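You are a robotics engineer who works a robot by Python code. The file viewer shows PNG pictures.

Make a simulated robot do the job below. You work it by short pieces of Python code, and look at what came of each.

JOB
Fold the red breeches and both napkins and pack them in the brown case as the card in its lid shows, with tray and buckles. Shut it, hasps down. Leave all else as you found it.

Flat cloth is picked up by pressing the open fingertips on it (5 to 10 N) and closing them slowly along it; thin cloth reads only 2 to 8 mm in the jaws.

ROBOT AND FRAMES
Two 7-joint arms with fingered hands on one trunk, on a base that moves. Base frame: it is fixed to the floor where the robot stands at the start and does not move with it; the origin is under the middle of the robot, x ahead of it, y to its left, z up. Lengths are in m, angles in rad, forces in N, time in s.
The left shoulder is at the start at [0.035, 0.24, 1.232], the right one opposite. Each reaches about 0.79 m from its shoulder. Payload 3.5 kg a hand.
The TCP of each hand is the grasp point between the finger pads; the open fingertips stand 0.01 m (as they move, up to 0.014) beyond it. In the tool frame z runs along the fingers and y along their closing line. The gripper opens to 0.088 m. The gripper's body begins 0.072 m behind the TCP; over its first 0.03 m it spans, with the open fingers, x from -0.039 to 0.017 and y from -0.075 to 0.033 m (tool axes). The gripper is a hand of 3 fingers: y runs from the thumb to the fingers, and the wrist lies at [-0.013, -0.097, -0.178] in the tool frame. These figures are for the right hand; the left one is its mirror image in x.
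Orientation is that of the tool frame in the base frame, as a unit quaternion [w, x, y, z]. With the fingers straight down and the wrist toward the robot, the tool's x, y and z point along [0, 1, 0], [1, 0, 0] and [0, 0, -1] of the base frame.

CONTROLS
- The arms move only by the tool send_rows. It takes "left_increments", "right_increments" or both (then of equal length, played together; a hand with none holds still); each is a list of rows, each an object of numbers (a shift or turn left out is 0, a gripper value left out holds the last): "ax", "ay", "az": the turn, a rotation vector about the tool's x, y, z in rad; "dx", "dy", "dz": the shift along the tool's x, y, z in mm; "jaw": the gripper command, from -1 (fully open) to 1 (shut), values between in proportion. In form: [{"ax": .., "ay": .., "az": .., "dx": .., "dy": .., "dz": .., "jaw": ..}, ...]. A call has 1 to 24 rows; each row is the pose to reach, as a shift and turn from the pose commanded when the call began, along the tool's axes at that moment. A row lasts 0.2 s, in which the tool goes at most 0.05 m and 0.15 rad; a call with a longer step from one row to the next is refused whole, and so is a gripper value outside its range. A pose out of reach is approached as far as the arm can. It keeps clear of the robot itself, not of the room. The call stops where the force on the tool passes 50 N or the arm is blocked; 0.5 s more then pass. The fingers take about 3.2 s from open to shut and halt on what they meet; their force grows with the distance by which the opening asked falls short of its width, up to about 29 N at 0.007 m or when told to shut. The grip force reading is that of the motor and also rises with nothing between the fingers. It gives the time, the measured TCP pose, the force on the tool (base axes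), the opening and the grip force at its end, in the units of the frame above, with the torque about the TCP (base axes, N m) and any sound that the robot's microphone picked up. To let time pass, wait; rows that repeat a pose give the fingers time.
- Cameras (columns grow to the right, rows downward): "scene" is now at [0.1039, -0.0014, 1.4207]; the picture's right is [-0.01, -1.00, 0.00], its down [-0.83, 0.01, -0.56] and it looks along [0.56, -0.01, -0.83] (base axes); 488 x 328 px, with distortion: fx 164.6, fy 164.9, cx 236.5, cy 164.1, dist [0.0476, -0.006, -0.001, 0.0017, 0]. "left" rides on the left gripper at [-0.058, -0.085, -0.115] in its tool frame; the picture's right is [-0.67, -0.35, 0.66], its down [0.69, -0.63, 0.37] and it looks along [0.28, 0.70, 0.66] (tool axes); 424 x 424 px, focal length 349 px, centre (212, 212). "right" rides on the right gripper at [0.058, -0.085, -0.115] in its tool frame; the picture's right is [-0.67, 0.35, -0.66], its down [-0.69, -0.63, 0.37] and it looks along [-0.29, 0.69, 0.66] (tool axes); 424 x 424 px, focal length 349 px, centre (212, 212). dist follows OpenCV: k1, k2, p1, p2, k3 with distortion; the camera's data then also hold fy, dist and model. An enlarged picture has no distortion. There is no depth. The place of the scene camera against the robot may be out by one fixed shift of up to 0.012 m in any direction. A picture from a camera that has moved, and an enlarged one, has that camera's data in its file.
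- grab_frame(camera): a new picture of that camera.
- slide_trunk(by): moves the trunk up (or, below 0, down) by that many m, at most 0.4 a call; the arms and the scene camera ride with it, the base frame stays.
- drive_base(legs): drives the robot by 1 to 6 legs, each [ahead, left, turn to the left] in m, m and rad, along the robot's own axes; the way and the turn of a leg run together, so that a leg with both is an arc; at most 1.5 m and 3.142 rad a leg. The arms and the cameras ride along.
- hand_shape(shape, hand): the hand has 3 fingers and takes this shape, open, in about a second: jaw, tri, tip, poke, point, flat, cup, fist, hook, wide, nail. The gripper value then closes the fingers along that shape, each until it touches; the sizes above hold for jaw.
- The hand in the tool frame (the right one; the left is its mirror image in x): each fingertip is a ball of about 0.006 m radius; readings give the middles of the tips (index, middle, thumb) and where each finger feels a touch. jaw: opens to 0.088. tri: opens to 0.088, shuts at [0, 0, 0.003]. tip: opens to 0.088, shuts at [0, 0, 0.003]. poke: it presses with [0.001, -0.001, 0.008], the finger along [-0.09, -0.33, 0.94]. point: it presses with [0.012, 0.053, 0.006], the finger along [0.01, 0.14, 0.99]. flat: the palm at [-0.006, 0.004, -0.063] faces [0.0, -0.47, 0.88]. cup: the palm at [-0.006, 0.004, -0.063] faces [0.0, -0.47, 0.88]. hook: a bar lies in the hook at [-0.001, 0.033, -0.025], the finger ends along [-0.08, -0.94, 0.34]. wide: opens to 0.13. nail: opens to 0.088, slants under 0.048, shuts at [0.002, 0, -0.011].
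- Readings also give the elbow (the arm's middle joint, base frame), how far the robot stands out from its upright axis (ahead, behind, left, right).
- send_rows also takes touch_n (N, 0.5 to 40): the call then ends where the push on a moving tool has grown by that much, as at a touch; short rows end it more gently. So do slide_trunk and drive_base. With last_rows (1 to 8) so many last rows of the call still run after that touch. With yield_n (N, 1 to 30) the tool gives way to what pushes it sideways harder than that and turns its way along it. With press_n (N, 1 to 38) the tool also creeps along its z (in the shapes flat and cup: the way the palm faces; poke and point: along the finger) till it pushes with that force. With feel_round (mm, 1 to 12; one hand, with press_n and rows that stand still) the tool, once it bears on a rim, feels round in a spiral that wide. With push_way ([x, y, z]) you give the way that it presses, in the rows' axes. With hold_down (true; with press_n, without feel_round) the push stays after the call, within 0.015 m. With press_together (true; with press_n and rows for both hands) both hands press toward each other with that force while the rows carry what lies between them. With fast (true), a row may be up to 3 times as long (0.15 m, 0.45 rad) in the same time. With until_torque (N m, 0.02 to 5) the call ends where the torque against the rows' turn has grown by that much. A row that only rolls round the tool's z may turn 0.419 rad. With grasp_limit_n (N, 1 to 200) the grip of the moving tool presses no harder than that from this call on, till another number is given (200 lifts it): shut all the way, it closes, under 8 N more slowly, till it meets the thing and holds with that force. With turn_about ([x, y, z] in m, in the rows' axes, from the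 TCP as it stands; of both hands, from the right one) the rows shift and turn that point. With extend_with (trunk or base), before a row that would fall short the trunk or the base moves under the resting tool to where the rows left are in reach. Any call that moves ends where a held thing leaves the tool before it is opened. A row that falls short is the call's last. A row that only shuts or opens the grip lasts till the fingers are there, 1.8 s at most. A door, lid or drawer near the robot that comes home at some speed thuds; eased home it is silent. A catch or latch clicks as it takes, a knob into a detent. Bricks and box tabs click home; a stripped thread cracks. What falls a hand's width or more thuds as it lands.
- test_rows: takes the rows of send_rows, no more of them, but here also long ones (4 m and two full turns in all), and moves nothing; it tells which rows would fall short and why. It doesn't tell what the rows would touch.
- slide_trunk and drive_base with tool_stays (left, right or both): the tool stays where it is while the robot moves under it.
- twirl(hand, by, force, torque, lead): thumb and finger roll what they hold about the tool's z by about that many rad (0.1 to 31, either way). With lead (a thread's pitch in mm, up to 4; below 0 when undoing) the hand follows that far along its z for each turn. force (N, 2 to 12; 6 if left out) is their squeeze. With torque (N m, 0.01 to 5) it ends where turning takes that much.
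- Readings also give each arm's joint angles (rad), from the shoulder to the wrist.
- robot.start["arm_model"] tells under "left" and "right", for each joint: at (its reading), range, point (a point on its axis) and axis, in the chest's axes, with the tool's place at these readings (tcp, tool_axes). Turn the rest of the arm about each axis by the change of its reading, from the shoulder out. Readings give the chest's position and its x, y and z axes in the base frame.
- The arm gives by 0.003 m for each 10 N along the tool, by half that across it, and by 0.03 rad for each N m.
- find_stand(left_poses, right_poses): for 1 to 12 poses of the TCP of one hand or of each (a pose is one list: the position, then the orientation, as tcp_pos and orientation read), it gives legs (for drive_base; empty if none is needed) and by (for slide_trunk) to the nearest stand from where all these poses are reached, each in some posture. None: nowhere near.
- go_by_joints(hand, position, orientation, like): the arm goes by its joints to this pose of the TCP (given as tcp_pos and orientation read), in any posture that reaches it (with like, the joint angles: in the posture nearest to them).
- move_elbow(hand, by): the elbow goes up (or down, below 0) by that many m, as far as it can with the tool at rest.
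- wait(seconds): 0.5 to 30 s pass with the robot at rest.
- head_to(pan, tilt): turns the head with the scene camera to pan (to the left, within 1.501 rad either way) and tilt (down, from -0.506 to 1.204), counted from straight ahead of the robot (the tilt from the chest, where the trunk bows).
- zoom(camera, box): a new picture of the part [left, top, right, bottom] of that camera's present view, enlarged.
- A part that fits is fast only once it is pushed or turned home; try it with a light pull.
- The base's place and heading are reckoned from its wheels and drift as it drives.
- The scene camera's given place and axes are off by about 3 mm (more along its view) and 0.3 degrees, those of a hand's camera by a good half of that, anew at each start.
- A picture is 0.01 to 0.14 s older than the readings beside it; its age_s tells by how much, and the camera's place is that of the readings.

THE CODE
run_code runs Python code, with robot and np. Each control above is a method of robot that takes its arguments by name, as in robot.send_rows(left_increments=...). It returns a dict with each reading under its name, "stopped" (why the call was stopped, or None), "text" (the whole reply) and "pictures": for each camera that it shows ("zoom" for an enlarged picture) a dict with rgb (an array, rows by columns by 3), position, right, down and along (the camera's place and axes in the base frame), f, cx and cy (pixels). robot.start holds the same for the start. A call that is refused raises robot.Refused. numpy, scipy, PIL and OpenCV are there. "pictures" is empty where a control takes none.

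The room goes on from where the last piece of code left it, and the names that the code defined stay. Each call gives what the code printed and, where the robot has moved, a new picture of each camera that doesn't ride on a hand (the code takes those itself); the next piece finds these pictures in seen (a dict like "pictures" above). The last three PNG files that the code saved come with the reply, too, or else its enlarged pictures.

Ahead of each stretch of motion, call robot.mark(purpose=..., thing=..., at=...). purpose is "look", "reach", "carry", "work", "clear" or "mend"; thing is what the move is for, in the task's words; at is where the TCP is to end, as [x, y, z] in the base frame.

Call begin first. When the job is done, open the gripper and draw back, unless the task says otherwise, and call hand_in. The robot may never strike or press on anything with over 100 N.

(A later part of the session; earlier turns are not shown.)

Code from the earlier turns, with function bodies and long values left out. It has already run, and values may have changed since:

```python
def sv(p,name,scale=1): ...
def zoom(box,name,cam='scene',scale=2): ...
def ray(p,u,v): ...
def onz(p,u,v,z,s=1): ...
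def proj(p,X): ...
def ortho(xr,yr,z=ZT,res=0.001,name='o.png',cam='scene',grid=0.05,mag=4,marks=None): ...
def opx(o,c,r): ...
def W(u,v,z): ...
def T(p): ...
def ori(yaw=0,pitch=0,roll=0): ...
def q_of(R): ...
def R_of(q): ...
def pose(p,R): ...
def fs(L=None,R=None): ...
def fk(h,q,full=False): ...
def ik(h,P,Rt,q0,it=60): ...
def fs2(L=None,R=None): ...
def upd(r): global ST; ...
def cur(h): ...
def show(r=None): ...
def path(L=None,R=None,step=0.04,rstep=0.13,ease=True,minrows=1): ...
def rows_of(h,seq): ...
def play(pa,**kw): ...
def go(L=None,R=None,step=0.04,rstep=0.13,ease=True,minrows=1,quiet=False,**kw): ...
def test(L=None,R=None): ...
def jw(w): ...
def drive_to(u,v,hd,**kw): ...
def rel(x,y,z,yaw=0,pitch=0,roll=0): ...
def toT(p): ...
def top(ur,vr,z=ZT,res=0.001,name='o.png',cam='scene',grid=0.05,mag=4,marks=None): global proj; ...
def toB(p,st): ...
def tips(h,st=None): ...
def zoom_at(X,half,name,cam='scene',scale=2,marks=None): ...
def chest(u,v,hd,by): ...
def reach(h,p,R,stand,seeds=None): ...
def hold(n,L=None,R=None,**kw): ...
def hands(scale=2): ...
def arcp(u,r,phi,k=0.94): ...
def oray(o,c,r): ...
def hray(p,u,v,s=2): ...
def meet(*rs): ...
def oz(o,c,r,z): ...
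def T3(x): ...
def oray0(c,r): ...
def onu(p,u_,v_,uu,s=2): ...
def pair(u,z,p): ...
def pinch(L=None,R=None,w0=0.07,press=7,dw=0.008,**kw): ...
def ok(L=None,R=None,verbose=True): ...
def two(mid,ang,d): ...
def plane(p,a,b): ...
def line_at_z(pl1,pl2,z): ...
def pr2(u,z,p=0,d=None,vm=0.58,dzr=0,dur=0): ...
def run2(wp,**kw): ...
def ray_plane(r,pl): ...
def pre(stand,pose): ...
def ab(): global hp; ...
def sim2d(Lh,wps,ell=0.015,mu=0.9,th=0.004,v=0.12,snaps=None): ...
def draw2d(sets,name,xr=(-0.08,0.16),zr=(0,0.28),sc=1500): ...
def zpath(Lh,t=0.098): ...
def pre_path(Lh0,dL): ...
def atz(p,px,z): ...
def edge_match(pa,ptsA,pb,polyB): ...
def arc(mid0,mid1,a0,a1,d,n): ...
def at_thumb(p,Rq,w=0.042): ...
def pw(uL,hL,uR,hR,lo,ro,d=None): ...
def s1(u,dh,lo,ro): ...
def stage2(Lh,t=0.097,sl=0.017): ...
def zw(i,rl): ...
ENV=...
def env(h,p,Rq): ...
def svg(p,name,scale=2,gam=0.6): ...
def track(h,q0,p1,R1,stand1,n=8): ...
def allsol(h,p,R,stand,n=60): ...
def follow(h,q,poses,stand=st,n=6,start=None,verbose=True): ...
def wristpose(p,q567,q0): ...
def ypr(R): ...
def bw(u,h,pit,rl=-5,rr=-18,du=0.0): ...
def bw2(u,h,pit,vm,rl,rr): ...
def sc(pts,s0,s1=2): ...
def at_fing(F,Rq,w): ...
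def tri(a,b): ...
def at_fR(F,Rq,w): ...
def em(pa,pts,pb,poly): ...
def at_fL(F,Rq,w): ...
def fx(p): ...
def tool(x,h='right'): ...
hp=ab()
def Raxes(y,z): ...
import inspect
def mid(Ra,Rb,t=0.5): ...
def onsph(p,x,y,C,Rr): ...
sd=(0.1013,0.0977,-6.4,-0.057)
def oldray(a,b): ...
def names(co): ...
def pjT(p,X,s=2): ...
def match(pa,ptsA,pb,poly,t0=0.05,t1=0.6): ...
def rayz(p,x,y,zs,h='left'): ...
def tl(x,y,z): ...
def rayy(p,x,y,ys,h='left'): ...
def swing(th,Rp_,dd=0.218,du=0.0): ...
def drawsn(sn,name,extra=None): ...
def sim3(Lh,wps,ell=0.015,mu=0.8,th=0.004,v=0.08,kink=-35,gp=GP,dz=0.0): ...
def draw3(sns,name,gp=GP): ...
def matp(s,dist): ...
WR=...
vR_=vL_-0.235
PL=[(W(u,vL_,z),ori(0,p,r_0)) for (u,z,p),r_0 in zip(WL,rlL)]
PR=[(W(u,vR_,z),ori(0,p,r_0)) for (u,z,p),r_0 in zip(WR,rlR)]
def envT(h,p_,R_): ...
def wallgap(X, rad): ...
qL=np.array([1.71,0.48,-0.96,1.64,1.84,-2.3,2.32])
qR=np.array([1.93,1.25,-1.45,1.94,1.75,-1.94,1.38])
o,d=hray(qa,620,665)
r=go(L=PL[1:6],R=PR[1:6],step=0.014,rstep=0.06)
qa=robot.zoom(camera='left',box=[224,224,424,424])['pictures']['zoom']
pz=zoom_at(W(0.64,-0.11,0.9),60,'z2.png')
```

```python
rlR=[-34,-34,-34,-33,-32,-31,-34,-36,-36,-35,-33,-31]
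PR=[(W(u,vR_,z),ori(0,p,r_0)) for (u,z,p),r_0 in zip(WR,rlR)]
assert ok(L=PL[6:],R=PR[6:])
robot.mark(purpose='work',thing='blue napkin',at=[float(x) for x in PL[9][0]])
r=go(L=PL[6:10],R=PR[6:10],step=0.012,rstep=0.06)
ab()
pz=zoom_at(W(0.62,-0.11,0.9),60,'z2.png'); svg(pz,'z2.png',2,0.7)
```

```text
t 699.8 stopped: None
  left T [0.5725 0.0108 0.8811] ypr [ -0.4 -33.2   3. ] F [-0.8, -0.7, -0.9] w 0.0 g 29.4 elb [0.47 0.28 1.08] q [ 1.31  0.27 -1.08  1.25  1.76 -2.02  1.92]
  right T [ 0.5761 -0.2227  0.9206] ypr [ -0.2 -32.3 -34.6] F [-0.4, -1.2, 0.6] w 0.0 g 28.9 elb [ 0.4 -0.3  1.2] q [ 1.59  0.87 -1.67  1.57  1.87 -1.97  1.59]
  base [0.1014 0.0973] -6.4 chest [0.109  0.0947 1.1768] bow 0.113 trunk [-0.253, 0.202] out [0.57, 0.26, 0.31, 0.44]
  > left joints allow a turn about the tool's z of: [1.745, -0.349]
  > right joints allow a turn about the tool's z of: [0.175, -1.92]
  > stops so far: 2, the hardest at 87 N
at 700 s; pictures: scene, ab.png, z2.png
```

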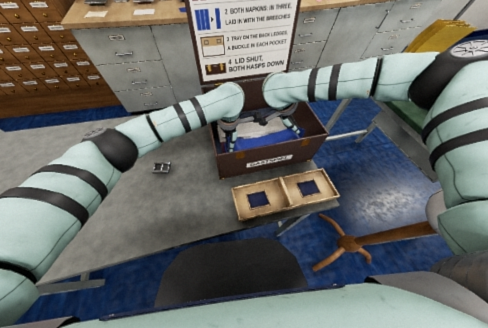

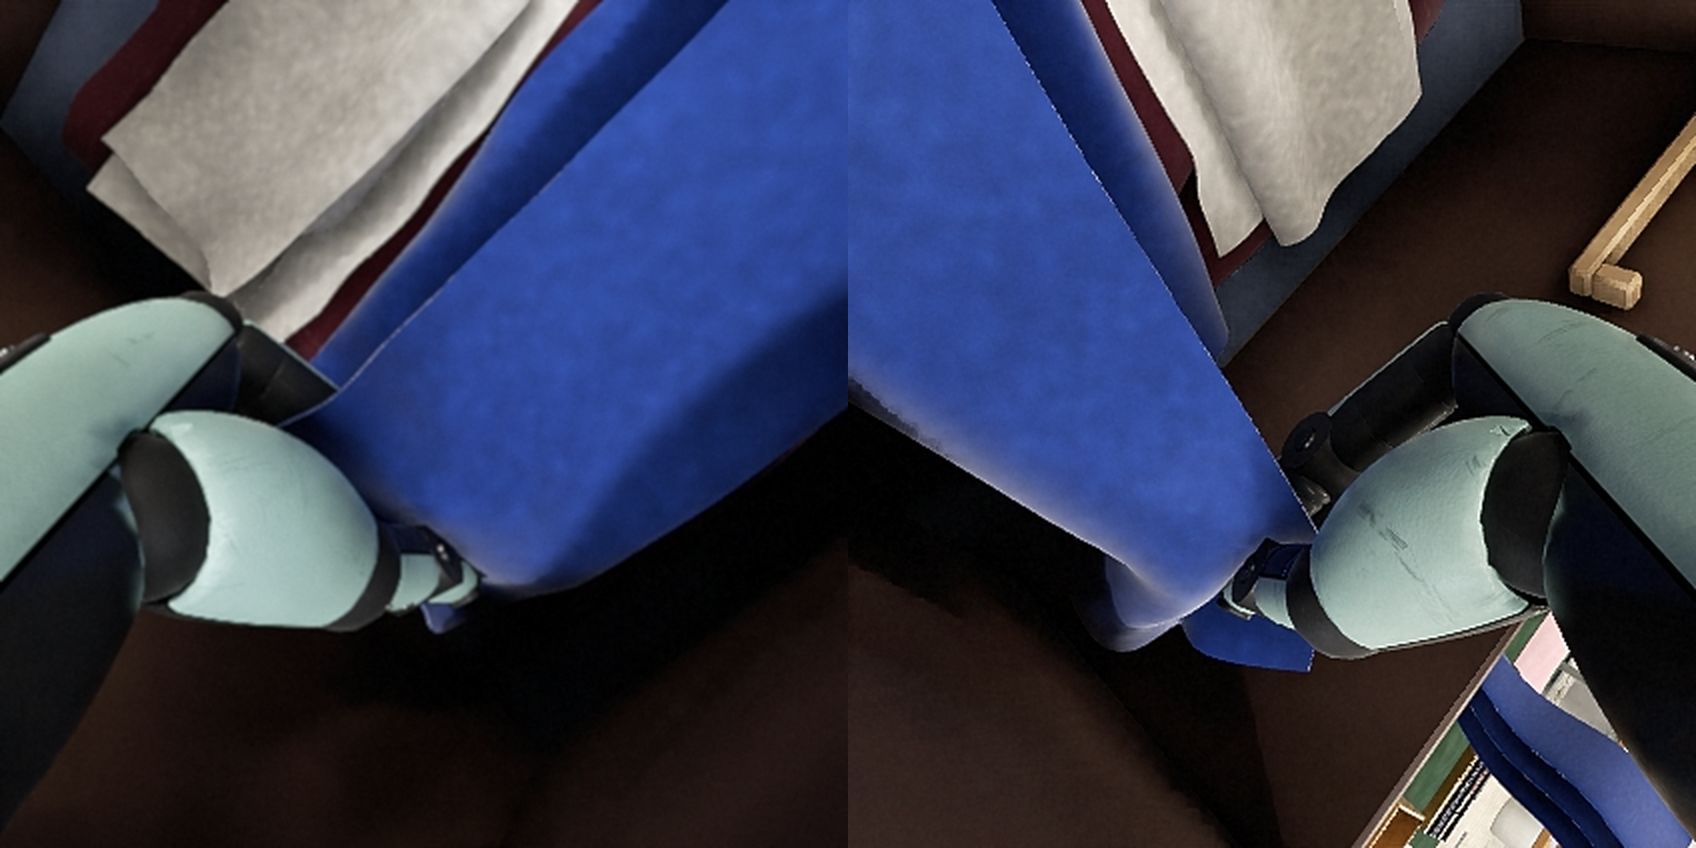

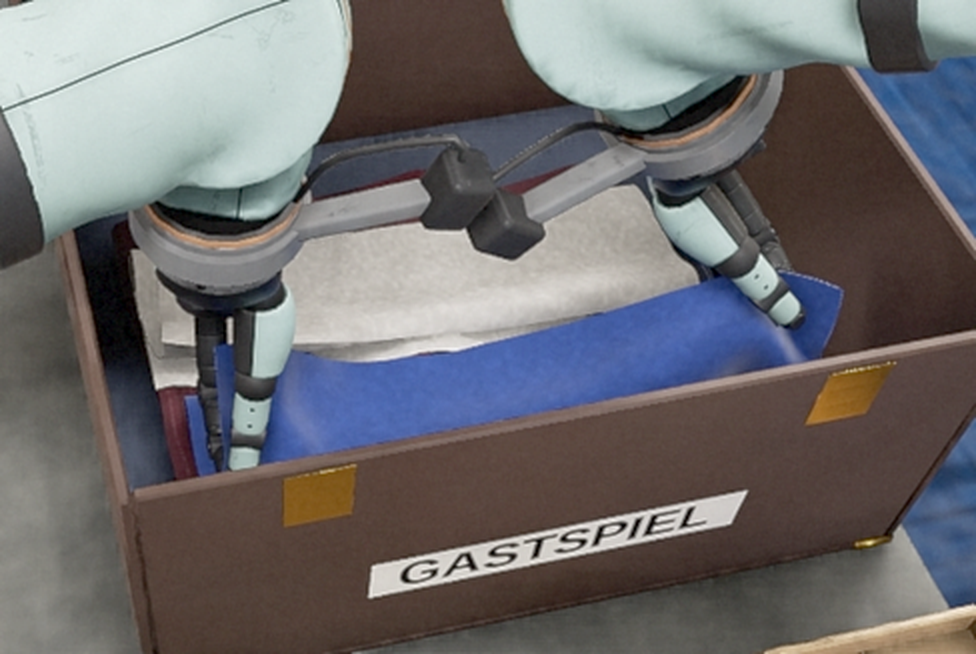

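```python
def az(p,x,y,z):
    o,d=hray(p,x,y); return np.round(o+d*((z-o[2])/d[2]),3)
for xy in [(312,360),(400,252),(480,150),(600,0)]: print('L',az(hp['left'],*xy,0.838))
for xy in [(380,345),(340,210),(290,100),(234,0)]: print('R',az(hp['right'],*xy,0.838))
for xy in [(300,330),(420,205),(575,0)]: print('white L',az(hp['left'],*xy,0.828))
rlR=[-34,-34,-34,-33,-32,-31,-34,-36,-36,-35,-31,-27]
PR=[(W(u,vR_,z),ori(0,p,r_0)) for (u,z,p),r_0 in zip(WR,rlR)]
for i in (9,10,11): print(np.round(envT('left',*PL[i])['cam'][0],3),np.round(envT('right',*PR[i])['cam'][0],3))
```

```text
L [0.649 0.025 0.838]
L [ 0.649 -0.018  0.838]
L [ 0.65  -0.052  0.838]
L [ 0.651 -0.097  0.838]
R [ 0.633 -0.258  0.838]
R [ 0.645 -0.208  0.838]
R [ 0.648 -0.174  0.838]
R [ 0.647 -0.148  0.838]
white L [0.664 0.026 0.828]
white L [ 0.659 -0.03   0.828]
white L [ 0.661 -0.096  0.828]
[ 0.564 -0.054  1.02 ] [ 0.565 -0.095  1.004]
[ 0.572 -0.054  1.007] [ 0.592 -0.101  0.978]
[ 0.587 -0.054  0.999] [ 0.622 -0.108  0.961]
at 700 s; pictures: none, as the robot has not moved
```

```python
assert ok(L=PL[10:],R=PR[10:])
robot.mark(purpose='work',thing='blue napkin',at=[float(x) for x in PR[11][0]])
r=go(L=PL[10:],R=PR[10:],step=0.010,rstep=0.05)
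ab()
svg(hp['left'],'z1.png',2,0.5); svg(hp['right'],'z2.png',2,0.5)
```

```text
t 702.6 stopped: None
  left T [0.5916 0.0114 0.8594] ypr [ -0.  -34.9   2.9] F [-0.9, 0.3, -1.2] w 0.0 g 29.2 elb [0.47 0.26 1.08] q [ 1.3   0.22 -1.06  1.08  1.7  -1.95  1.78]
  right T [ 0.6318 -0.2241  0.8604] ypr [ -0.1 -32.9 -27.2] F [0.6, -1.2, -0.3] w 0.0 g 29.2 elb [ 0.41 -0.27  1.15] q [ 1.44  0.71 -1.56  1.16  1.74 -1.74  1.25]
  base [0.1014 0.0974] -6.4 chest [0.1095 0.0946 1.1768] bow 0.113 trunk [-0.253, 0.202] out [0.63, 0.26, 0.3, 0.41]
  > left joints allow a turn about the tool's z of: [1.571, -0.698]
  > right joints allow a turn about the tool's z of: [1.047, -1.047]
  > stops so far: 2, the hardest at 87 N
at 703 s; pictures: scene, ab.png, z1.png, z2.png
```

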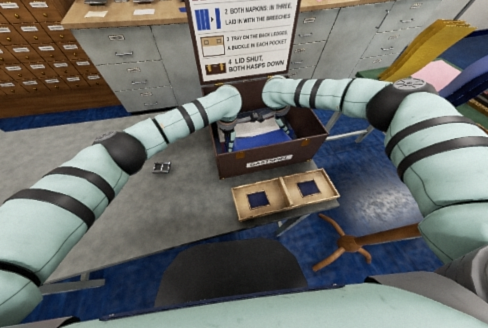

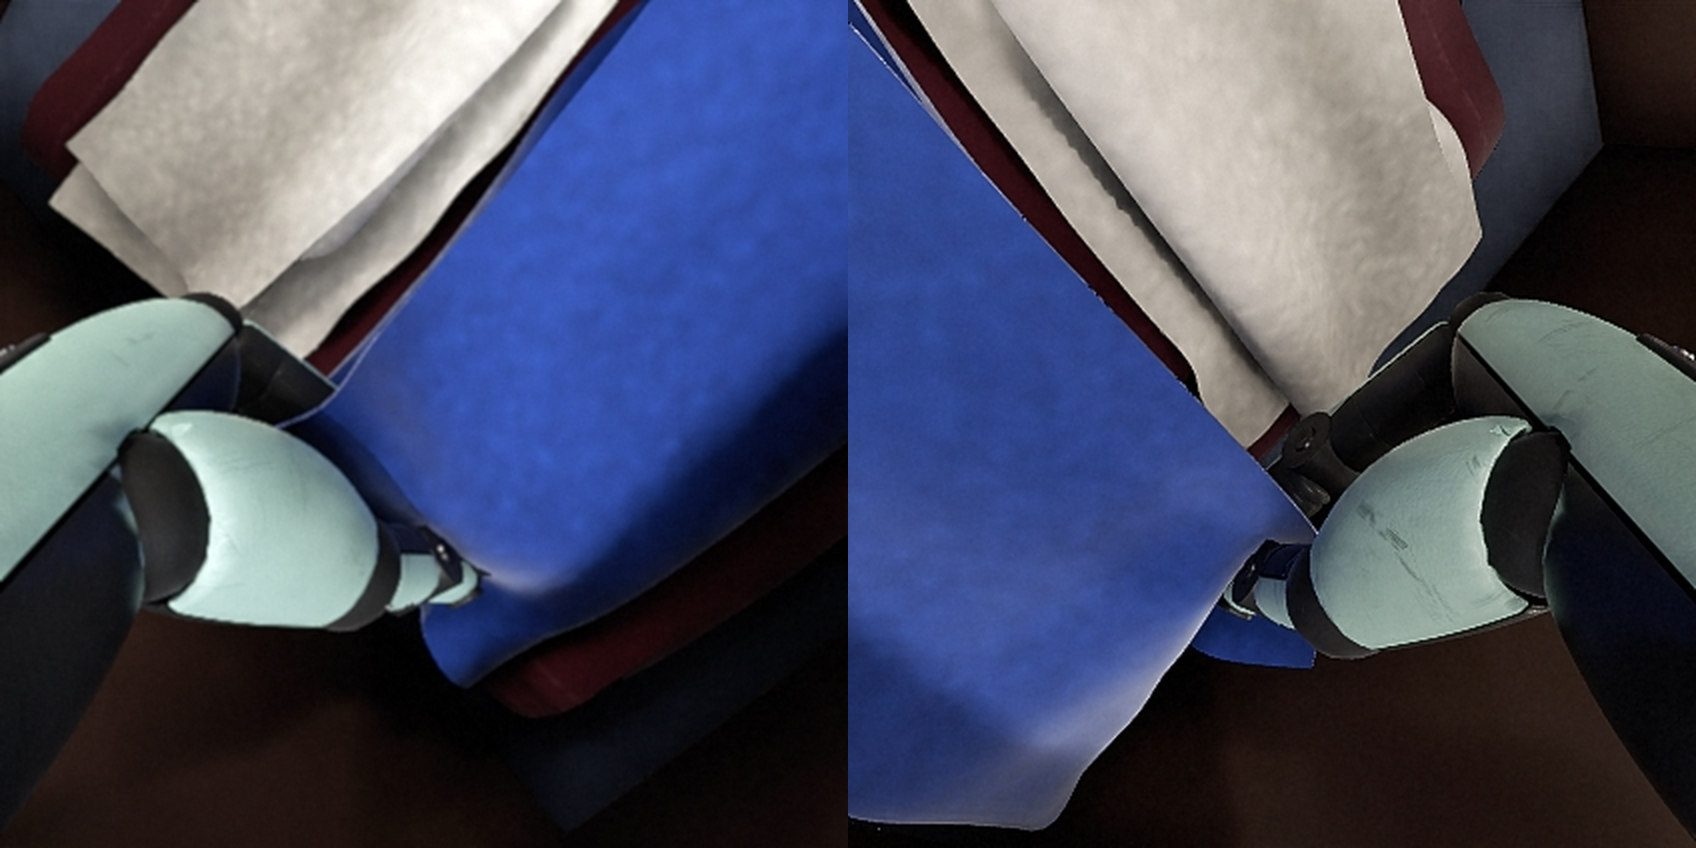

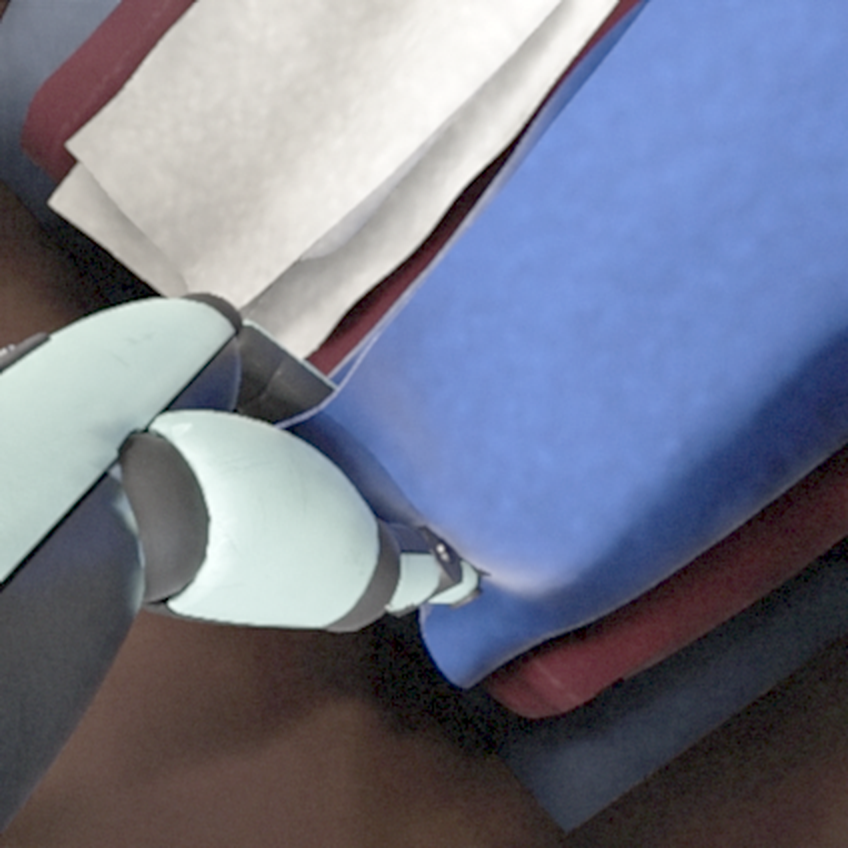

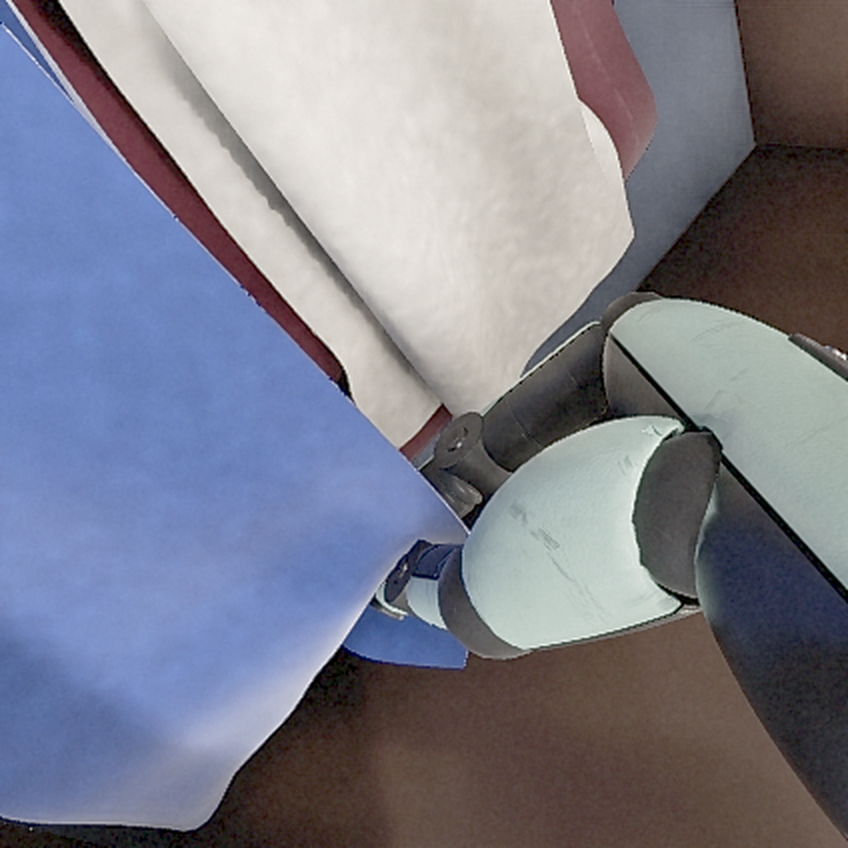

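```python
for xy in [(465,688),(640,590),(848,445)]: print('front fold L',az(hp['left'],*xy,0.848))
for xy in [(0,820),(200,830),(290,710)]: print('front fold R',az(hp['right'],*xy,0.848))
for xy in [(565,830),(700,728),(840,632)]: print('wall foot',az(hp['left'],*xy,0.803))
for xy in [(430,265),(520,160),(640,0)]: print('top edge L',az(hp['left'],*xy,0.86))
for xy in [(0,25),(175,215),(400,450)]: print('top edge R',az(hp['right'],*xy,0.86))
for xy in [(240,305),(400,175),(555,5)]: print('white front fold L',az(hp['left'],*xy,0.84))
for xy in [(150,5),(300,220),(445,405)]: print('white front fold R',az(hp['right'],*xy,0.84))
def thumbT(h):
    return T(np.array(tips(h))[2])
print([np.round([T(x) for x in tips(h)],4) for h in ('left','right')])
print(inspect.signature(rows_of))
```

```text
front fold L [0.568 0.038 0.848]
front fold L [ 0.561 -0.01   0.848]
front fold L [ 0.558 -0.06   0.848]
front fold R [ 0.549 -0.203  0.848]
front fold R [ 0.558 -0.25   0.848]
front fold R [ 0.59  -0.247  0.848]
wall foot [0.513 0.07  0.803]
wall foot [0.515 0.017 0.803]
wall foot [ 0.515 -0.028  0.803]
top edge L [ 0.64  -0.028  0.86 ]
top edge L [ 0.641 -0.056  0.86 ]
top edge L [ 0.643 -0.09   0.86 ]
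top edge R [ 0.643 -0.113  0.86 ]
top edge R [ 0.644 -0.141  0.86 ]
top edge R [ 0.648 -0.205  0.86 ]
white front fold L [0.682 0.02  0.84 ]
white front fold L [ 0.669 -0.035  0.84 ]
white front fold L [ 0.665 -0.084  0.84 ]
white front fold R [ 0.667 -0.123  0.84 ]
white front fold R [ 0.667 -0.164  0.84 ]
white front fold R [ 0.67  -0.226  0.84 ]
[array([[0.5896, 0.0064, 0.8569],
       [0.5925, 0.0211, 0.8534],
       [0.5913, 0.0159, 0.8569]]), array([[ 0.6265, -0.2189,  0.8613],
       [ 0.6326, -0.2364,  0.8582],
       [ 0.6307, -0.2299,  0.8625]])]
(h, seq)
at 703 s; pictures: none, as the robot has not moved
```

```python
def thP(X,Rq,w): return W(*X)-Rq.apply([0,-(w/2+0.007),0.003])
seqL=[];seqR=[]
pL0,RL0=cur('left')[:2]; pR0,RR0=cur('right')[:2]
XL=(0.586,0.011,0.850); XR=(0.625,-0.224,0.845)
RL1=ori(0,-26,5); RR1=ori(0,-17,-22)
for t in (0.15,0.45,0.8,1.0):
    seqL.append((pL0+(thP(XL,RL1,0)-pL0)*t,mid(RL0,RL1,t),1.0))
    seqR.append((pR0+(thP(XR,RR1,0)-pR0)*t,mid(RR0,RR1,t),1.0))
wLs=[0.008,0.012,0.012]+list(np.linspace(0.016,0.068,15))
wRs=[0.008,0.012,0.012]+list(np.linspace(0.016,0.034,6))+[0.034]*9
for wl_,wr_ in zip(wLs,wRs):
    Rl=ori(0,np.interp(wl_,[0,0.012,0.03,0.05,0.068],[-26,-22,-14,-9,-5]),5)
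    Rr_=ori(0,np.interp(wr_,[0,0.012,0.034],[-17,-12,-2]),-22)
    seqL.append((thP(XL,Rl,wl_),Rl,jw(max(wl_,0.012)))); seqR.append((thP(XR,Rr_,wr_),Rr_,jw(max(wr_,0.012))))
rowsL=rows_of('left',seqL); rowsR=rows_of('right',seqR)
print(len(rowsL)); 
for i in (3,6,12,21): print(np.round(T(seqL[i][0]),3),{k:round(wallgap(v[0]+np.array([0.012,-0.005,0]),v[1]),3) for k,v in envT('left',*seqL[i][:2]).items()})
print(robot.test_rows(left_increments=rowsL,right_increments=rowsR)['text'][:600])
```

```text
22
[0.594 0.011 0.85 ] {'cam': np.float64(0.037), 'body1': np.float64(0.024), 'body2': np.float64(0.039), 'flange': np.float64(0.025), 'wrist': np.float64(0.066), 'thumb': np.float64(0.049)}
[0.599 0.011 0.848] {'cam': np.float64(0.031), 'body1': np.float64(0.023), 'body2': np.float64(0.038), 'flange': np.float64(0.024), 'wrist': np.float64(0.063), 'thumb': np.float64(0.051)}
[0.61  0.011 0.848] {'cam': np.float64(0.018), 'body1': np.float64(0.022), 'body2': np.float64(0.034), 'flange': np.float64(0.02), 'wrist': np.float64(0.048), 'thumb': np.float64(0.053)}
[0.627 0.011 0.849] {'cam': np.float64(0.014), 'body1': np.float64(0.022), 'body2': np.float64(0.04), 'flange': np.float64(0.016), 'wrist': np.float64(0.038), 'thumb': np.float64(0.058)}
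every row is in reach
left fingertips at the last pose, as now bent (base frame): [[0.619, -0.094, 0.846], [0.626, -0.081, 0.845], [0.622, -0.085, 0.848]]
right fingertips at the last pose, as now bent (base frame): [[0.599, -0.32, 0.846], [0.606, -0.336, 0.845], [0.603, -0.33, 0.848]]
at 703 s; pictures: scene
```

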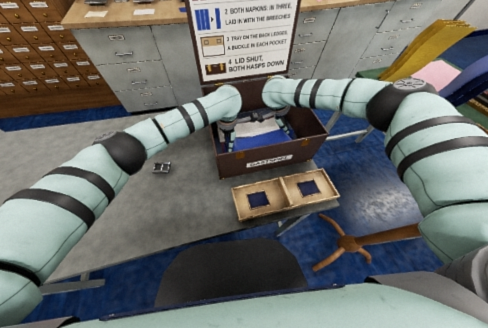

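```python
robot.mark(purpose='clear',thing='blue napkin',at=[float(x) for x in seqL[-1][0]])
r=robot.send_rows(left_increments=rowsL[:7],right_increments=rowsR[:7],touch_n=15); upd(r); show(r)
ab()
print([np.round([T(x) for x in tips(h)],4) for h in ('left','right')])
```

```text
t 704.9 stopped: None
  left T [0.5982 0.0111 0.8476] ypr [  0.  -22.2   5.2] F [-1.6, -0.7, -1.2] w 0.0154 g 14.0 elb [0.47 0.27 1.07] q [ 1.28  0.25 -1.14  1.23  1.48 -1.89  1.89]
  right T [ 0.6376 -0.2244  0.845 ] ypr [  0.3 -12.2 -22. ] F [0.9, 1.3, -0.8] w 0.0147 g 0.1 elb [ 0.37 -0.33  1.15] q [ 1.34  0.91 -1.53  1.52  1.26 -1.41  1.36]
  base [0.1014 0.0974] -6.4 chest [0.109  0.0945 1.1768] bow 0.113 trunk [-0.253, 0.202] out [0.62, 0.26, 0.3, 0.47]
  > left joints allow a turn about the tool's z of: [1.745, -0.873]
  > right joints allow a turn about the tool's z of: [0.349, -1.571]
  > stops so far: 2, the hardest at 87 N
[array([[0.61  , 0.0072, 0.8388],
       [0.6098, 0.0211, 0.8408],
       [0.5862, 0.0114, 0.8508]]), array([[ 0.6497, -0.2216,  0.8375],
       [ 0.6487, -0.2359,  0.8438],
       [ 0.6244, -0.2251,  0.8461]])]
at 706 s; pictures: scene, ab.png
```

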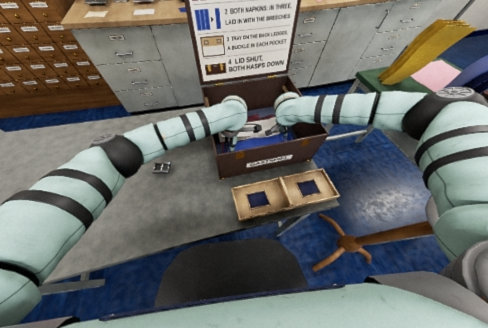

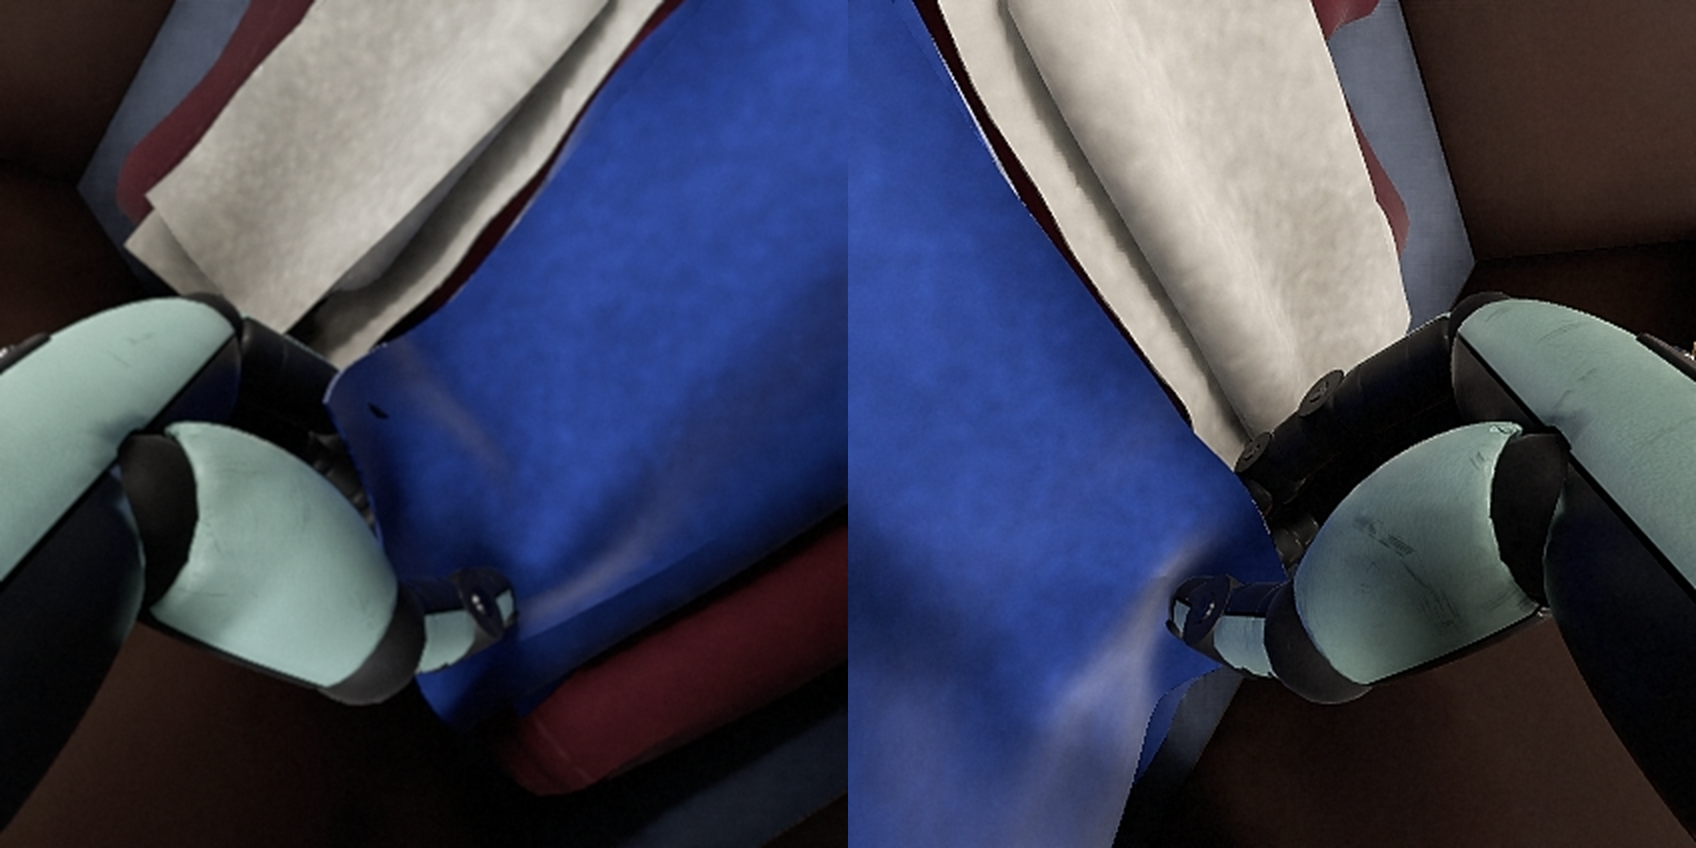

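```python
rowsL=rows_of('left',seqL[7:]); rowsR=rows_of('right',seqR[7:])
robot.mark(purpose='clear',thing='blue napkin',at=[float(x) for x in seqL[-1][0]])
r=robot.send_rows(left_increments=rowsL,right_increments=rowsR,touch_n=15); upd(r); show(r)
ab()
print([np.round([T(x) for x in tips(h)],4) for h in ('left','right')])
svg(hp['left'],'z1.png',2,0.5); svg(hp['right'],'z2.png',2,0.5)
```

```text
t 709.2 stopped: None
  left T [0.6277 0.0112 0.8492] ypr [ 0.1 -4.9  5.1] F [-1.5, -0.8, -0.8] w 0.0678 g 0.0 elb [0.47 0.28 1.07] q [ 1.27  0.28 -1.23  1.35  1.17 -1.81  1.98]
  right T [ 0.6492 -0.223   0.8474] ypr [ -0.1  -1.7 -21.9] F [-0.8, 1.7, -1.5] w 0.0339 g 0.0 elb [ 0.36 -0.34  1.14] q [ 1.3   0.95 -1.52  1.62  1.01 -1.32  1.45]
  base [0.1014 0.0973] -6.4 chest [0.1088 0.0942 1.1768] bow 0.112 trunk [-0.253, 0.202] out [0.63, 0.26, 0.31, 0.48]
  > left joints allow a turn about the tool's z of: [2.094, -1.047]
  > right joints allow a turn about the tool's z of: [0.524, -1.92]
  > stops so far: 2, the hardest at 87 N
[array([[0.6675, 0.0067, 0.8422],
       [0.6671, 0.0208, 0.8428],
       [0.5877, 0.0106, 0.8497]]), array([[ 0.6721, -0.2205,  0.8426],
       [ 0.6723, -0.2331,  0.8475],
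       [ 0.6262, -0.2242,  0.8452]])]
at 709 s; pictures: scene, ab.png, z1.png, z2.png
```

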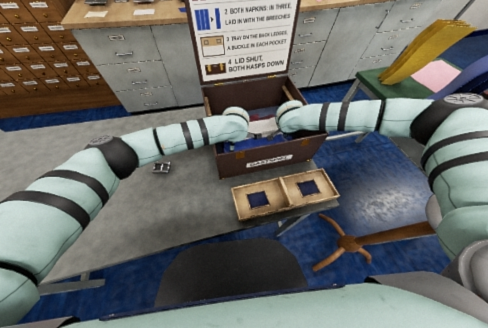

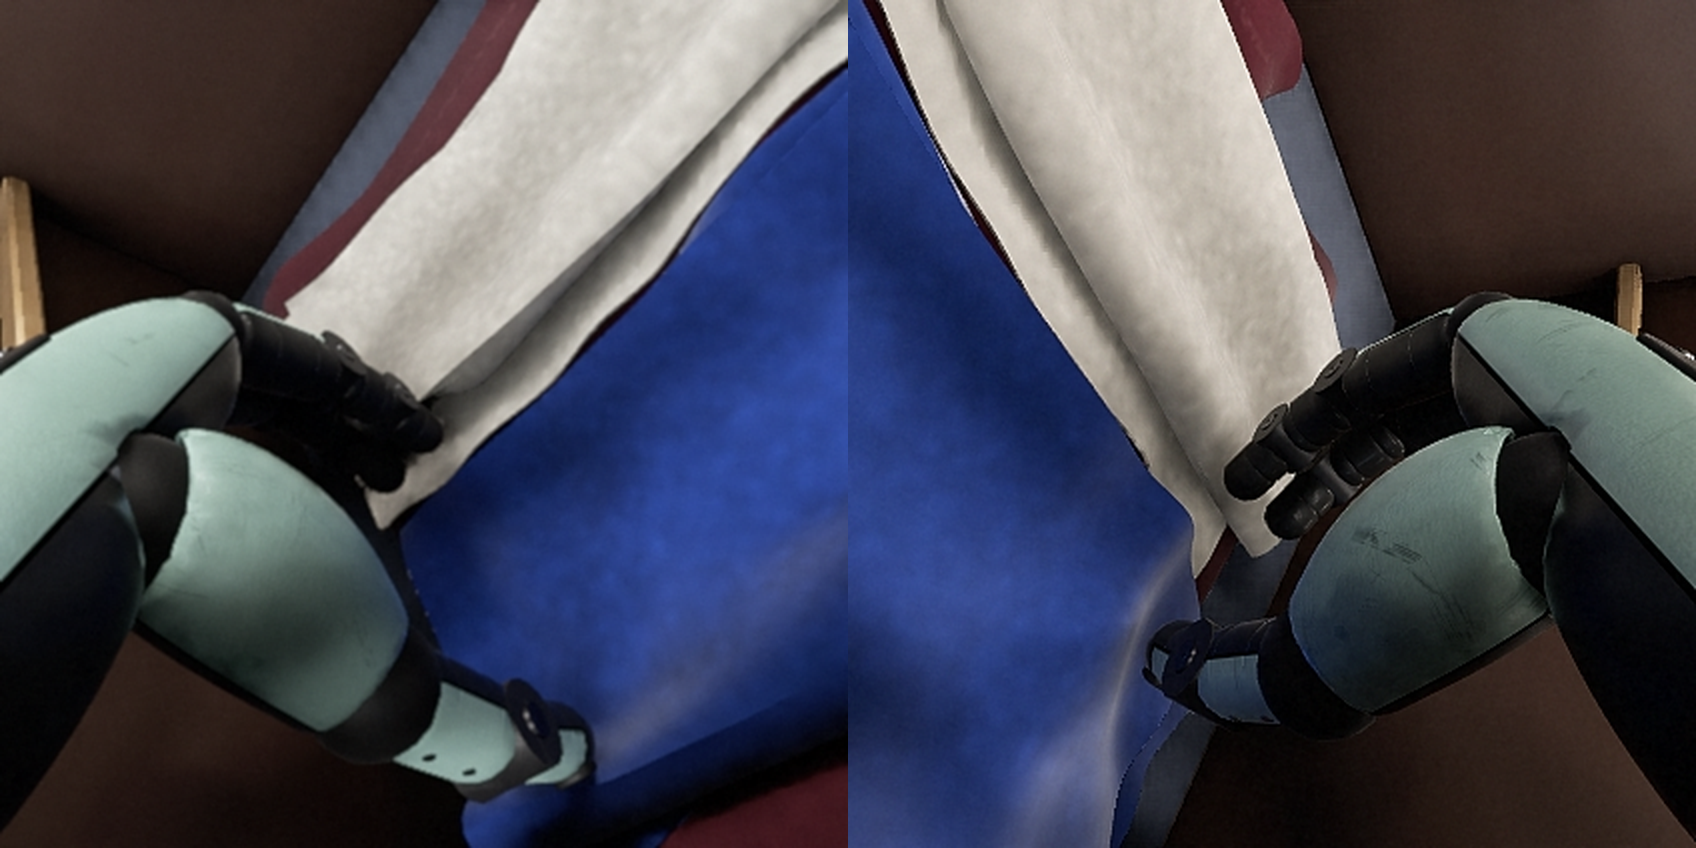

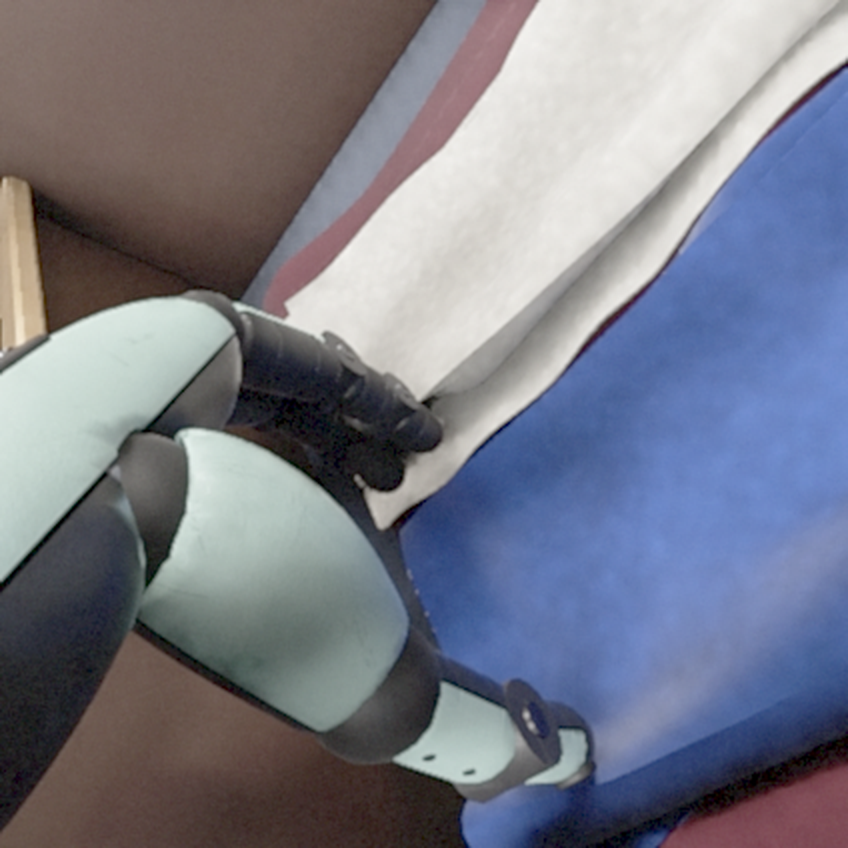

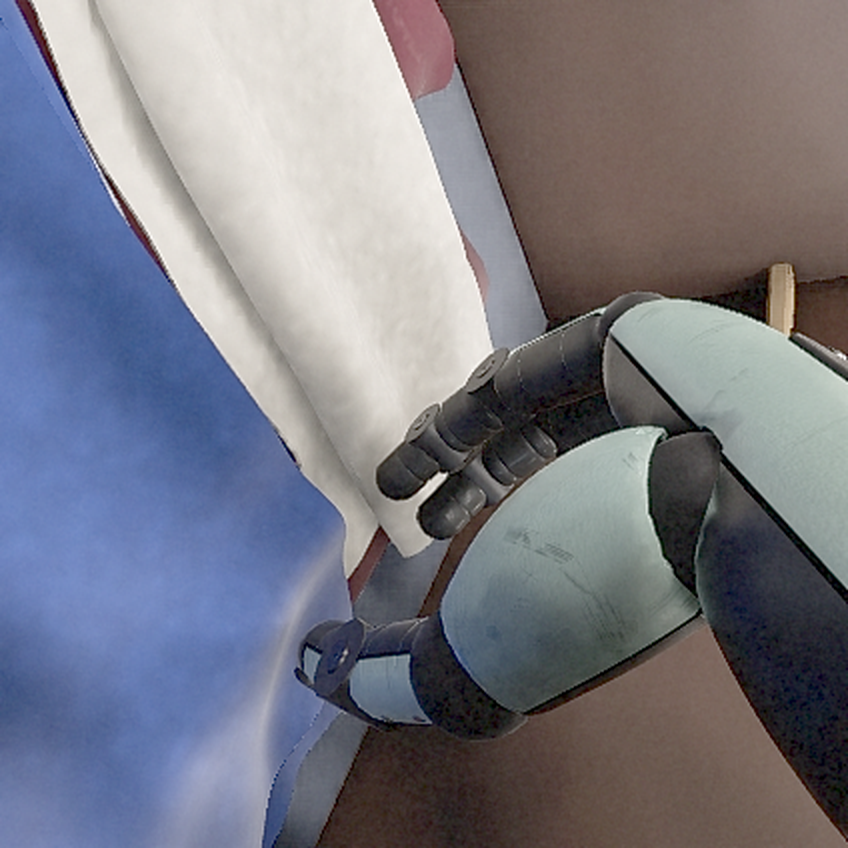

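```python
pL0,RL0=cur('left')[:2]; pR0,RR0=cur('right')[:2]
up=np.array([0,0,1.0])
Lp=[(pL0+0.025*up,RL0),(W(0.635,0.005,0.99),ori(0,-25,0))]
Rp=[(pR0+0.025*up,RR0),(W(0.65,-0.235,0.99),ori(0,-22,-15))]
assert ok(L=Lp,R=Rp)
robot.mark(purpose='clear',thing='blue napkin',at=[float(x) for x in Lp[-1][0]])
r=go(L=Lp,R=Rp,step=0.02,rstep=0.08)
ab()
svg(hp['left'],'z1.png',2,0.6); svg(hp['right'],'z2.png',2,0.6)
```

```text
t 711.5 stopped: None
  left T [0.6354 0.0047 0.9905] ypr [ -0.2 -25.1  -0.1] F [-1.0, 0.8, -1.4] w 0.0682 g 0.1 elb [0.49 0.27 1.15] q [ 1.52  0.32 -0.99  1.16  1.81 -2.06  1.85]
  right T [ 0.6504 -0.2345  0.9907] ypr [ -0.1 -22.  -15.1] F [-0.2, 0.3, -0.4] w 0.0342 g 0.1 elb [ 0.37 -0.33  1.22] q [ 1.6   1.   -1.44  1.4   1.85 -1.65  1.13]
  base [0.1014 0.0974] -6.4 chest [0.1092 0.0943 1.1769] bow 0.113 trunk [-0.253, 0.202] out [0.64, 0.26, 0.3, 0.47]
  > left joints allow a turn about the tool's z of: [1.745, -0.873]
  > right joints allow a turn about the tool's z of: [1.745, -1.396]
  > stops so far: 2, the hardest at 87 N
at 711 s; pictures: scene, ab.png, z1.png, z2.png
```

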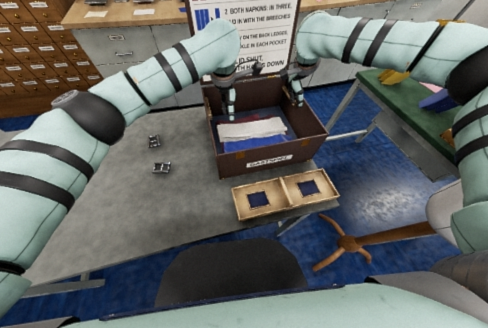

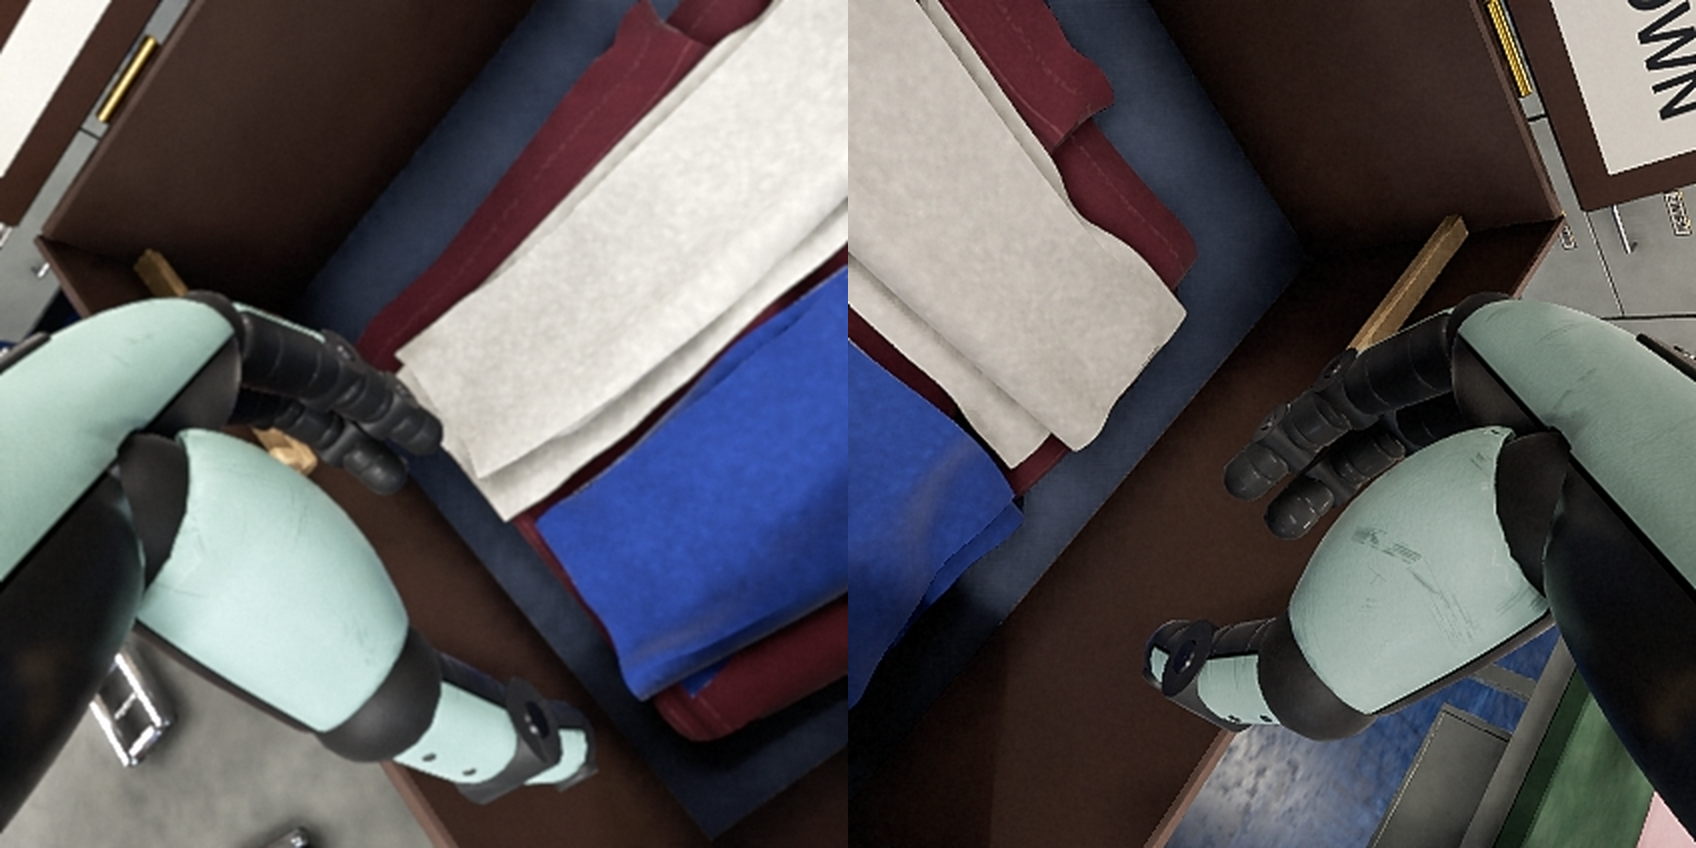

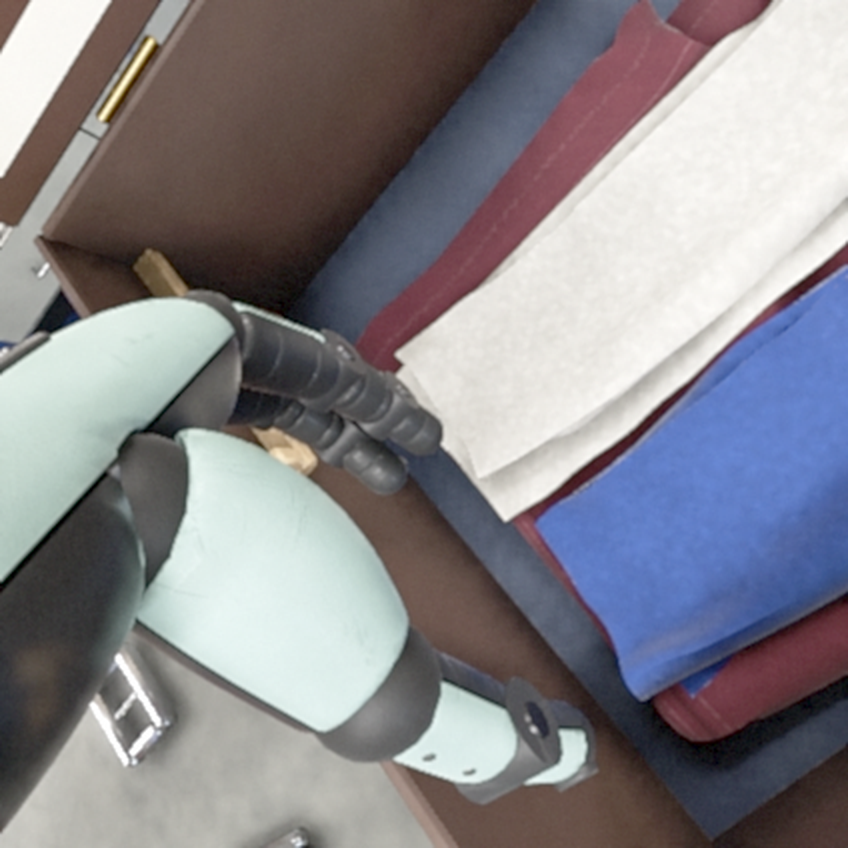

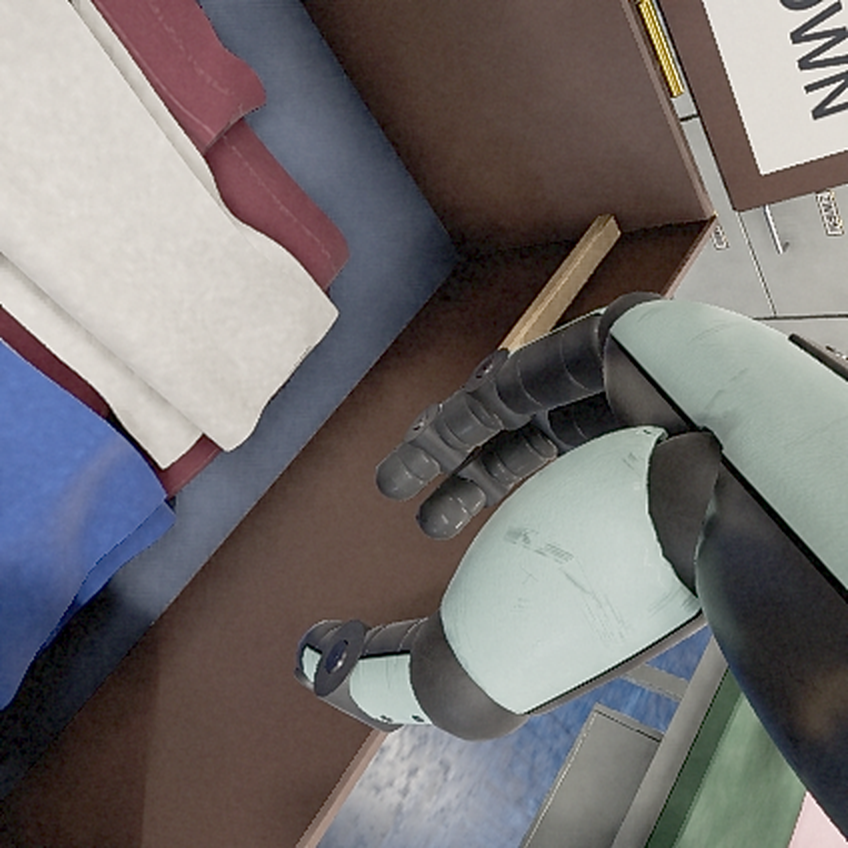

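```python
hpA={k:dict(v) for k,v in hp.items()}
pt1=robot.zoom(camera='scene',box=[222,158,352,228])['pictures']['zoom']; svg(pt1,'z1.png',2,0.8)
pt2=robot.zoom(camera='scene',box=[225,172,295,226])['pictures']['zoom']; svg(pt2,'z2.png',2,0.8)
pt3=robot.zoom(camera='scene',box=[275,160,345,214])['pictures']['zoom']; svg(pt3,'z3.png',2,0.8)
```

```text
at 711 s; pictures: z1.png, z2.png, z3.png
```

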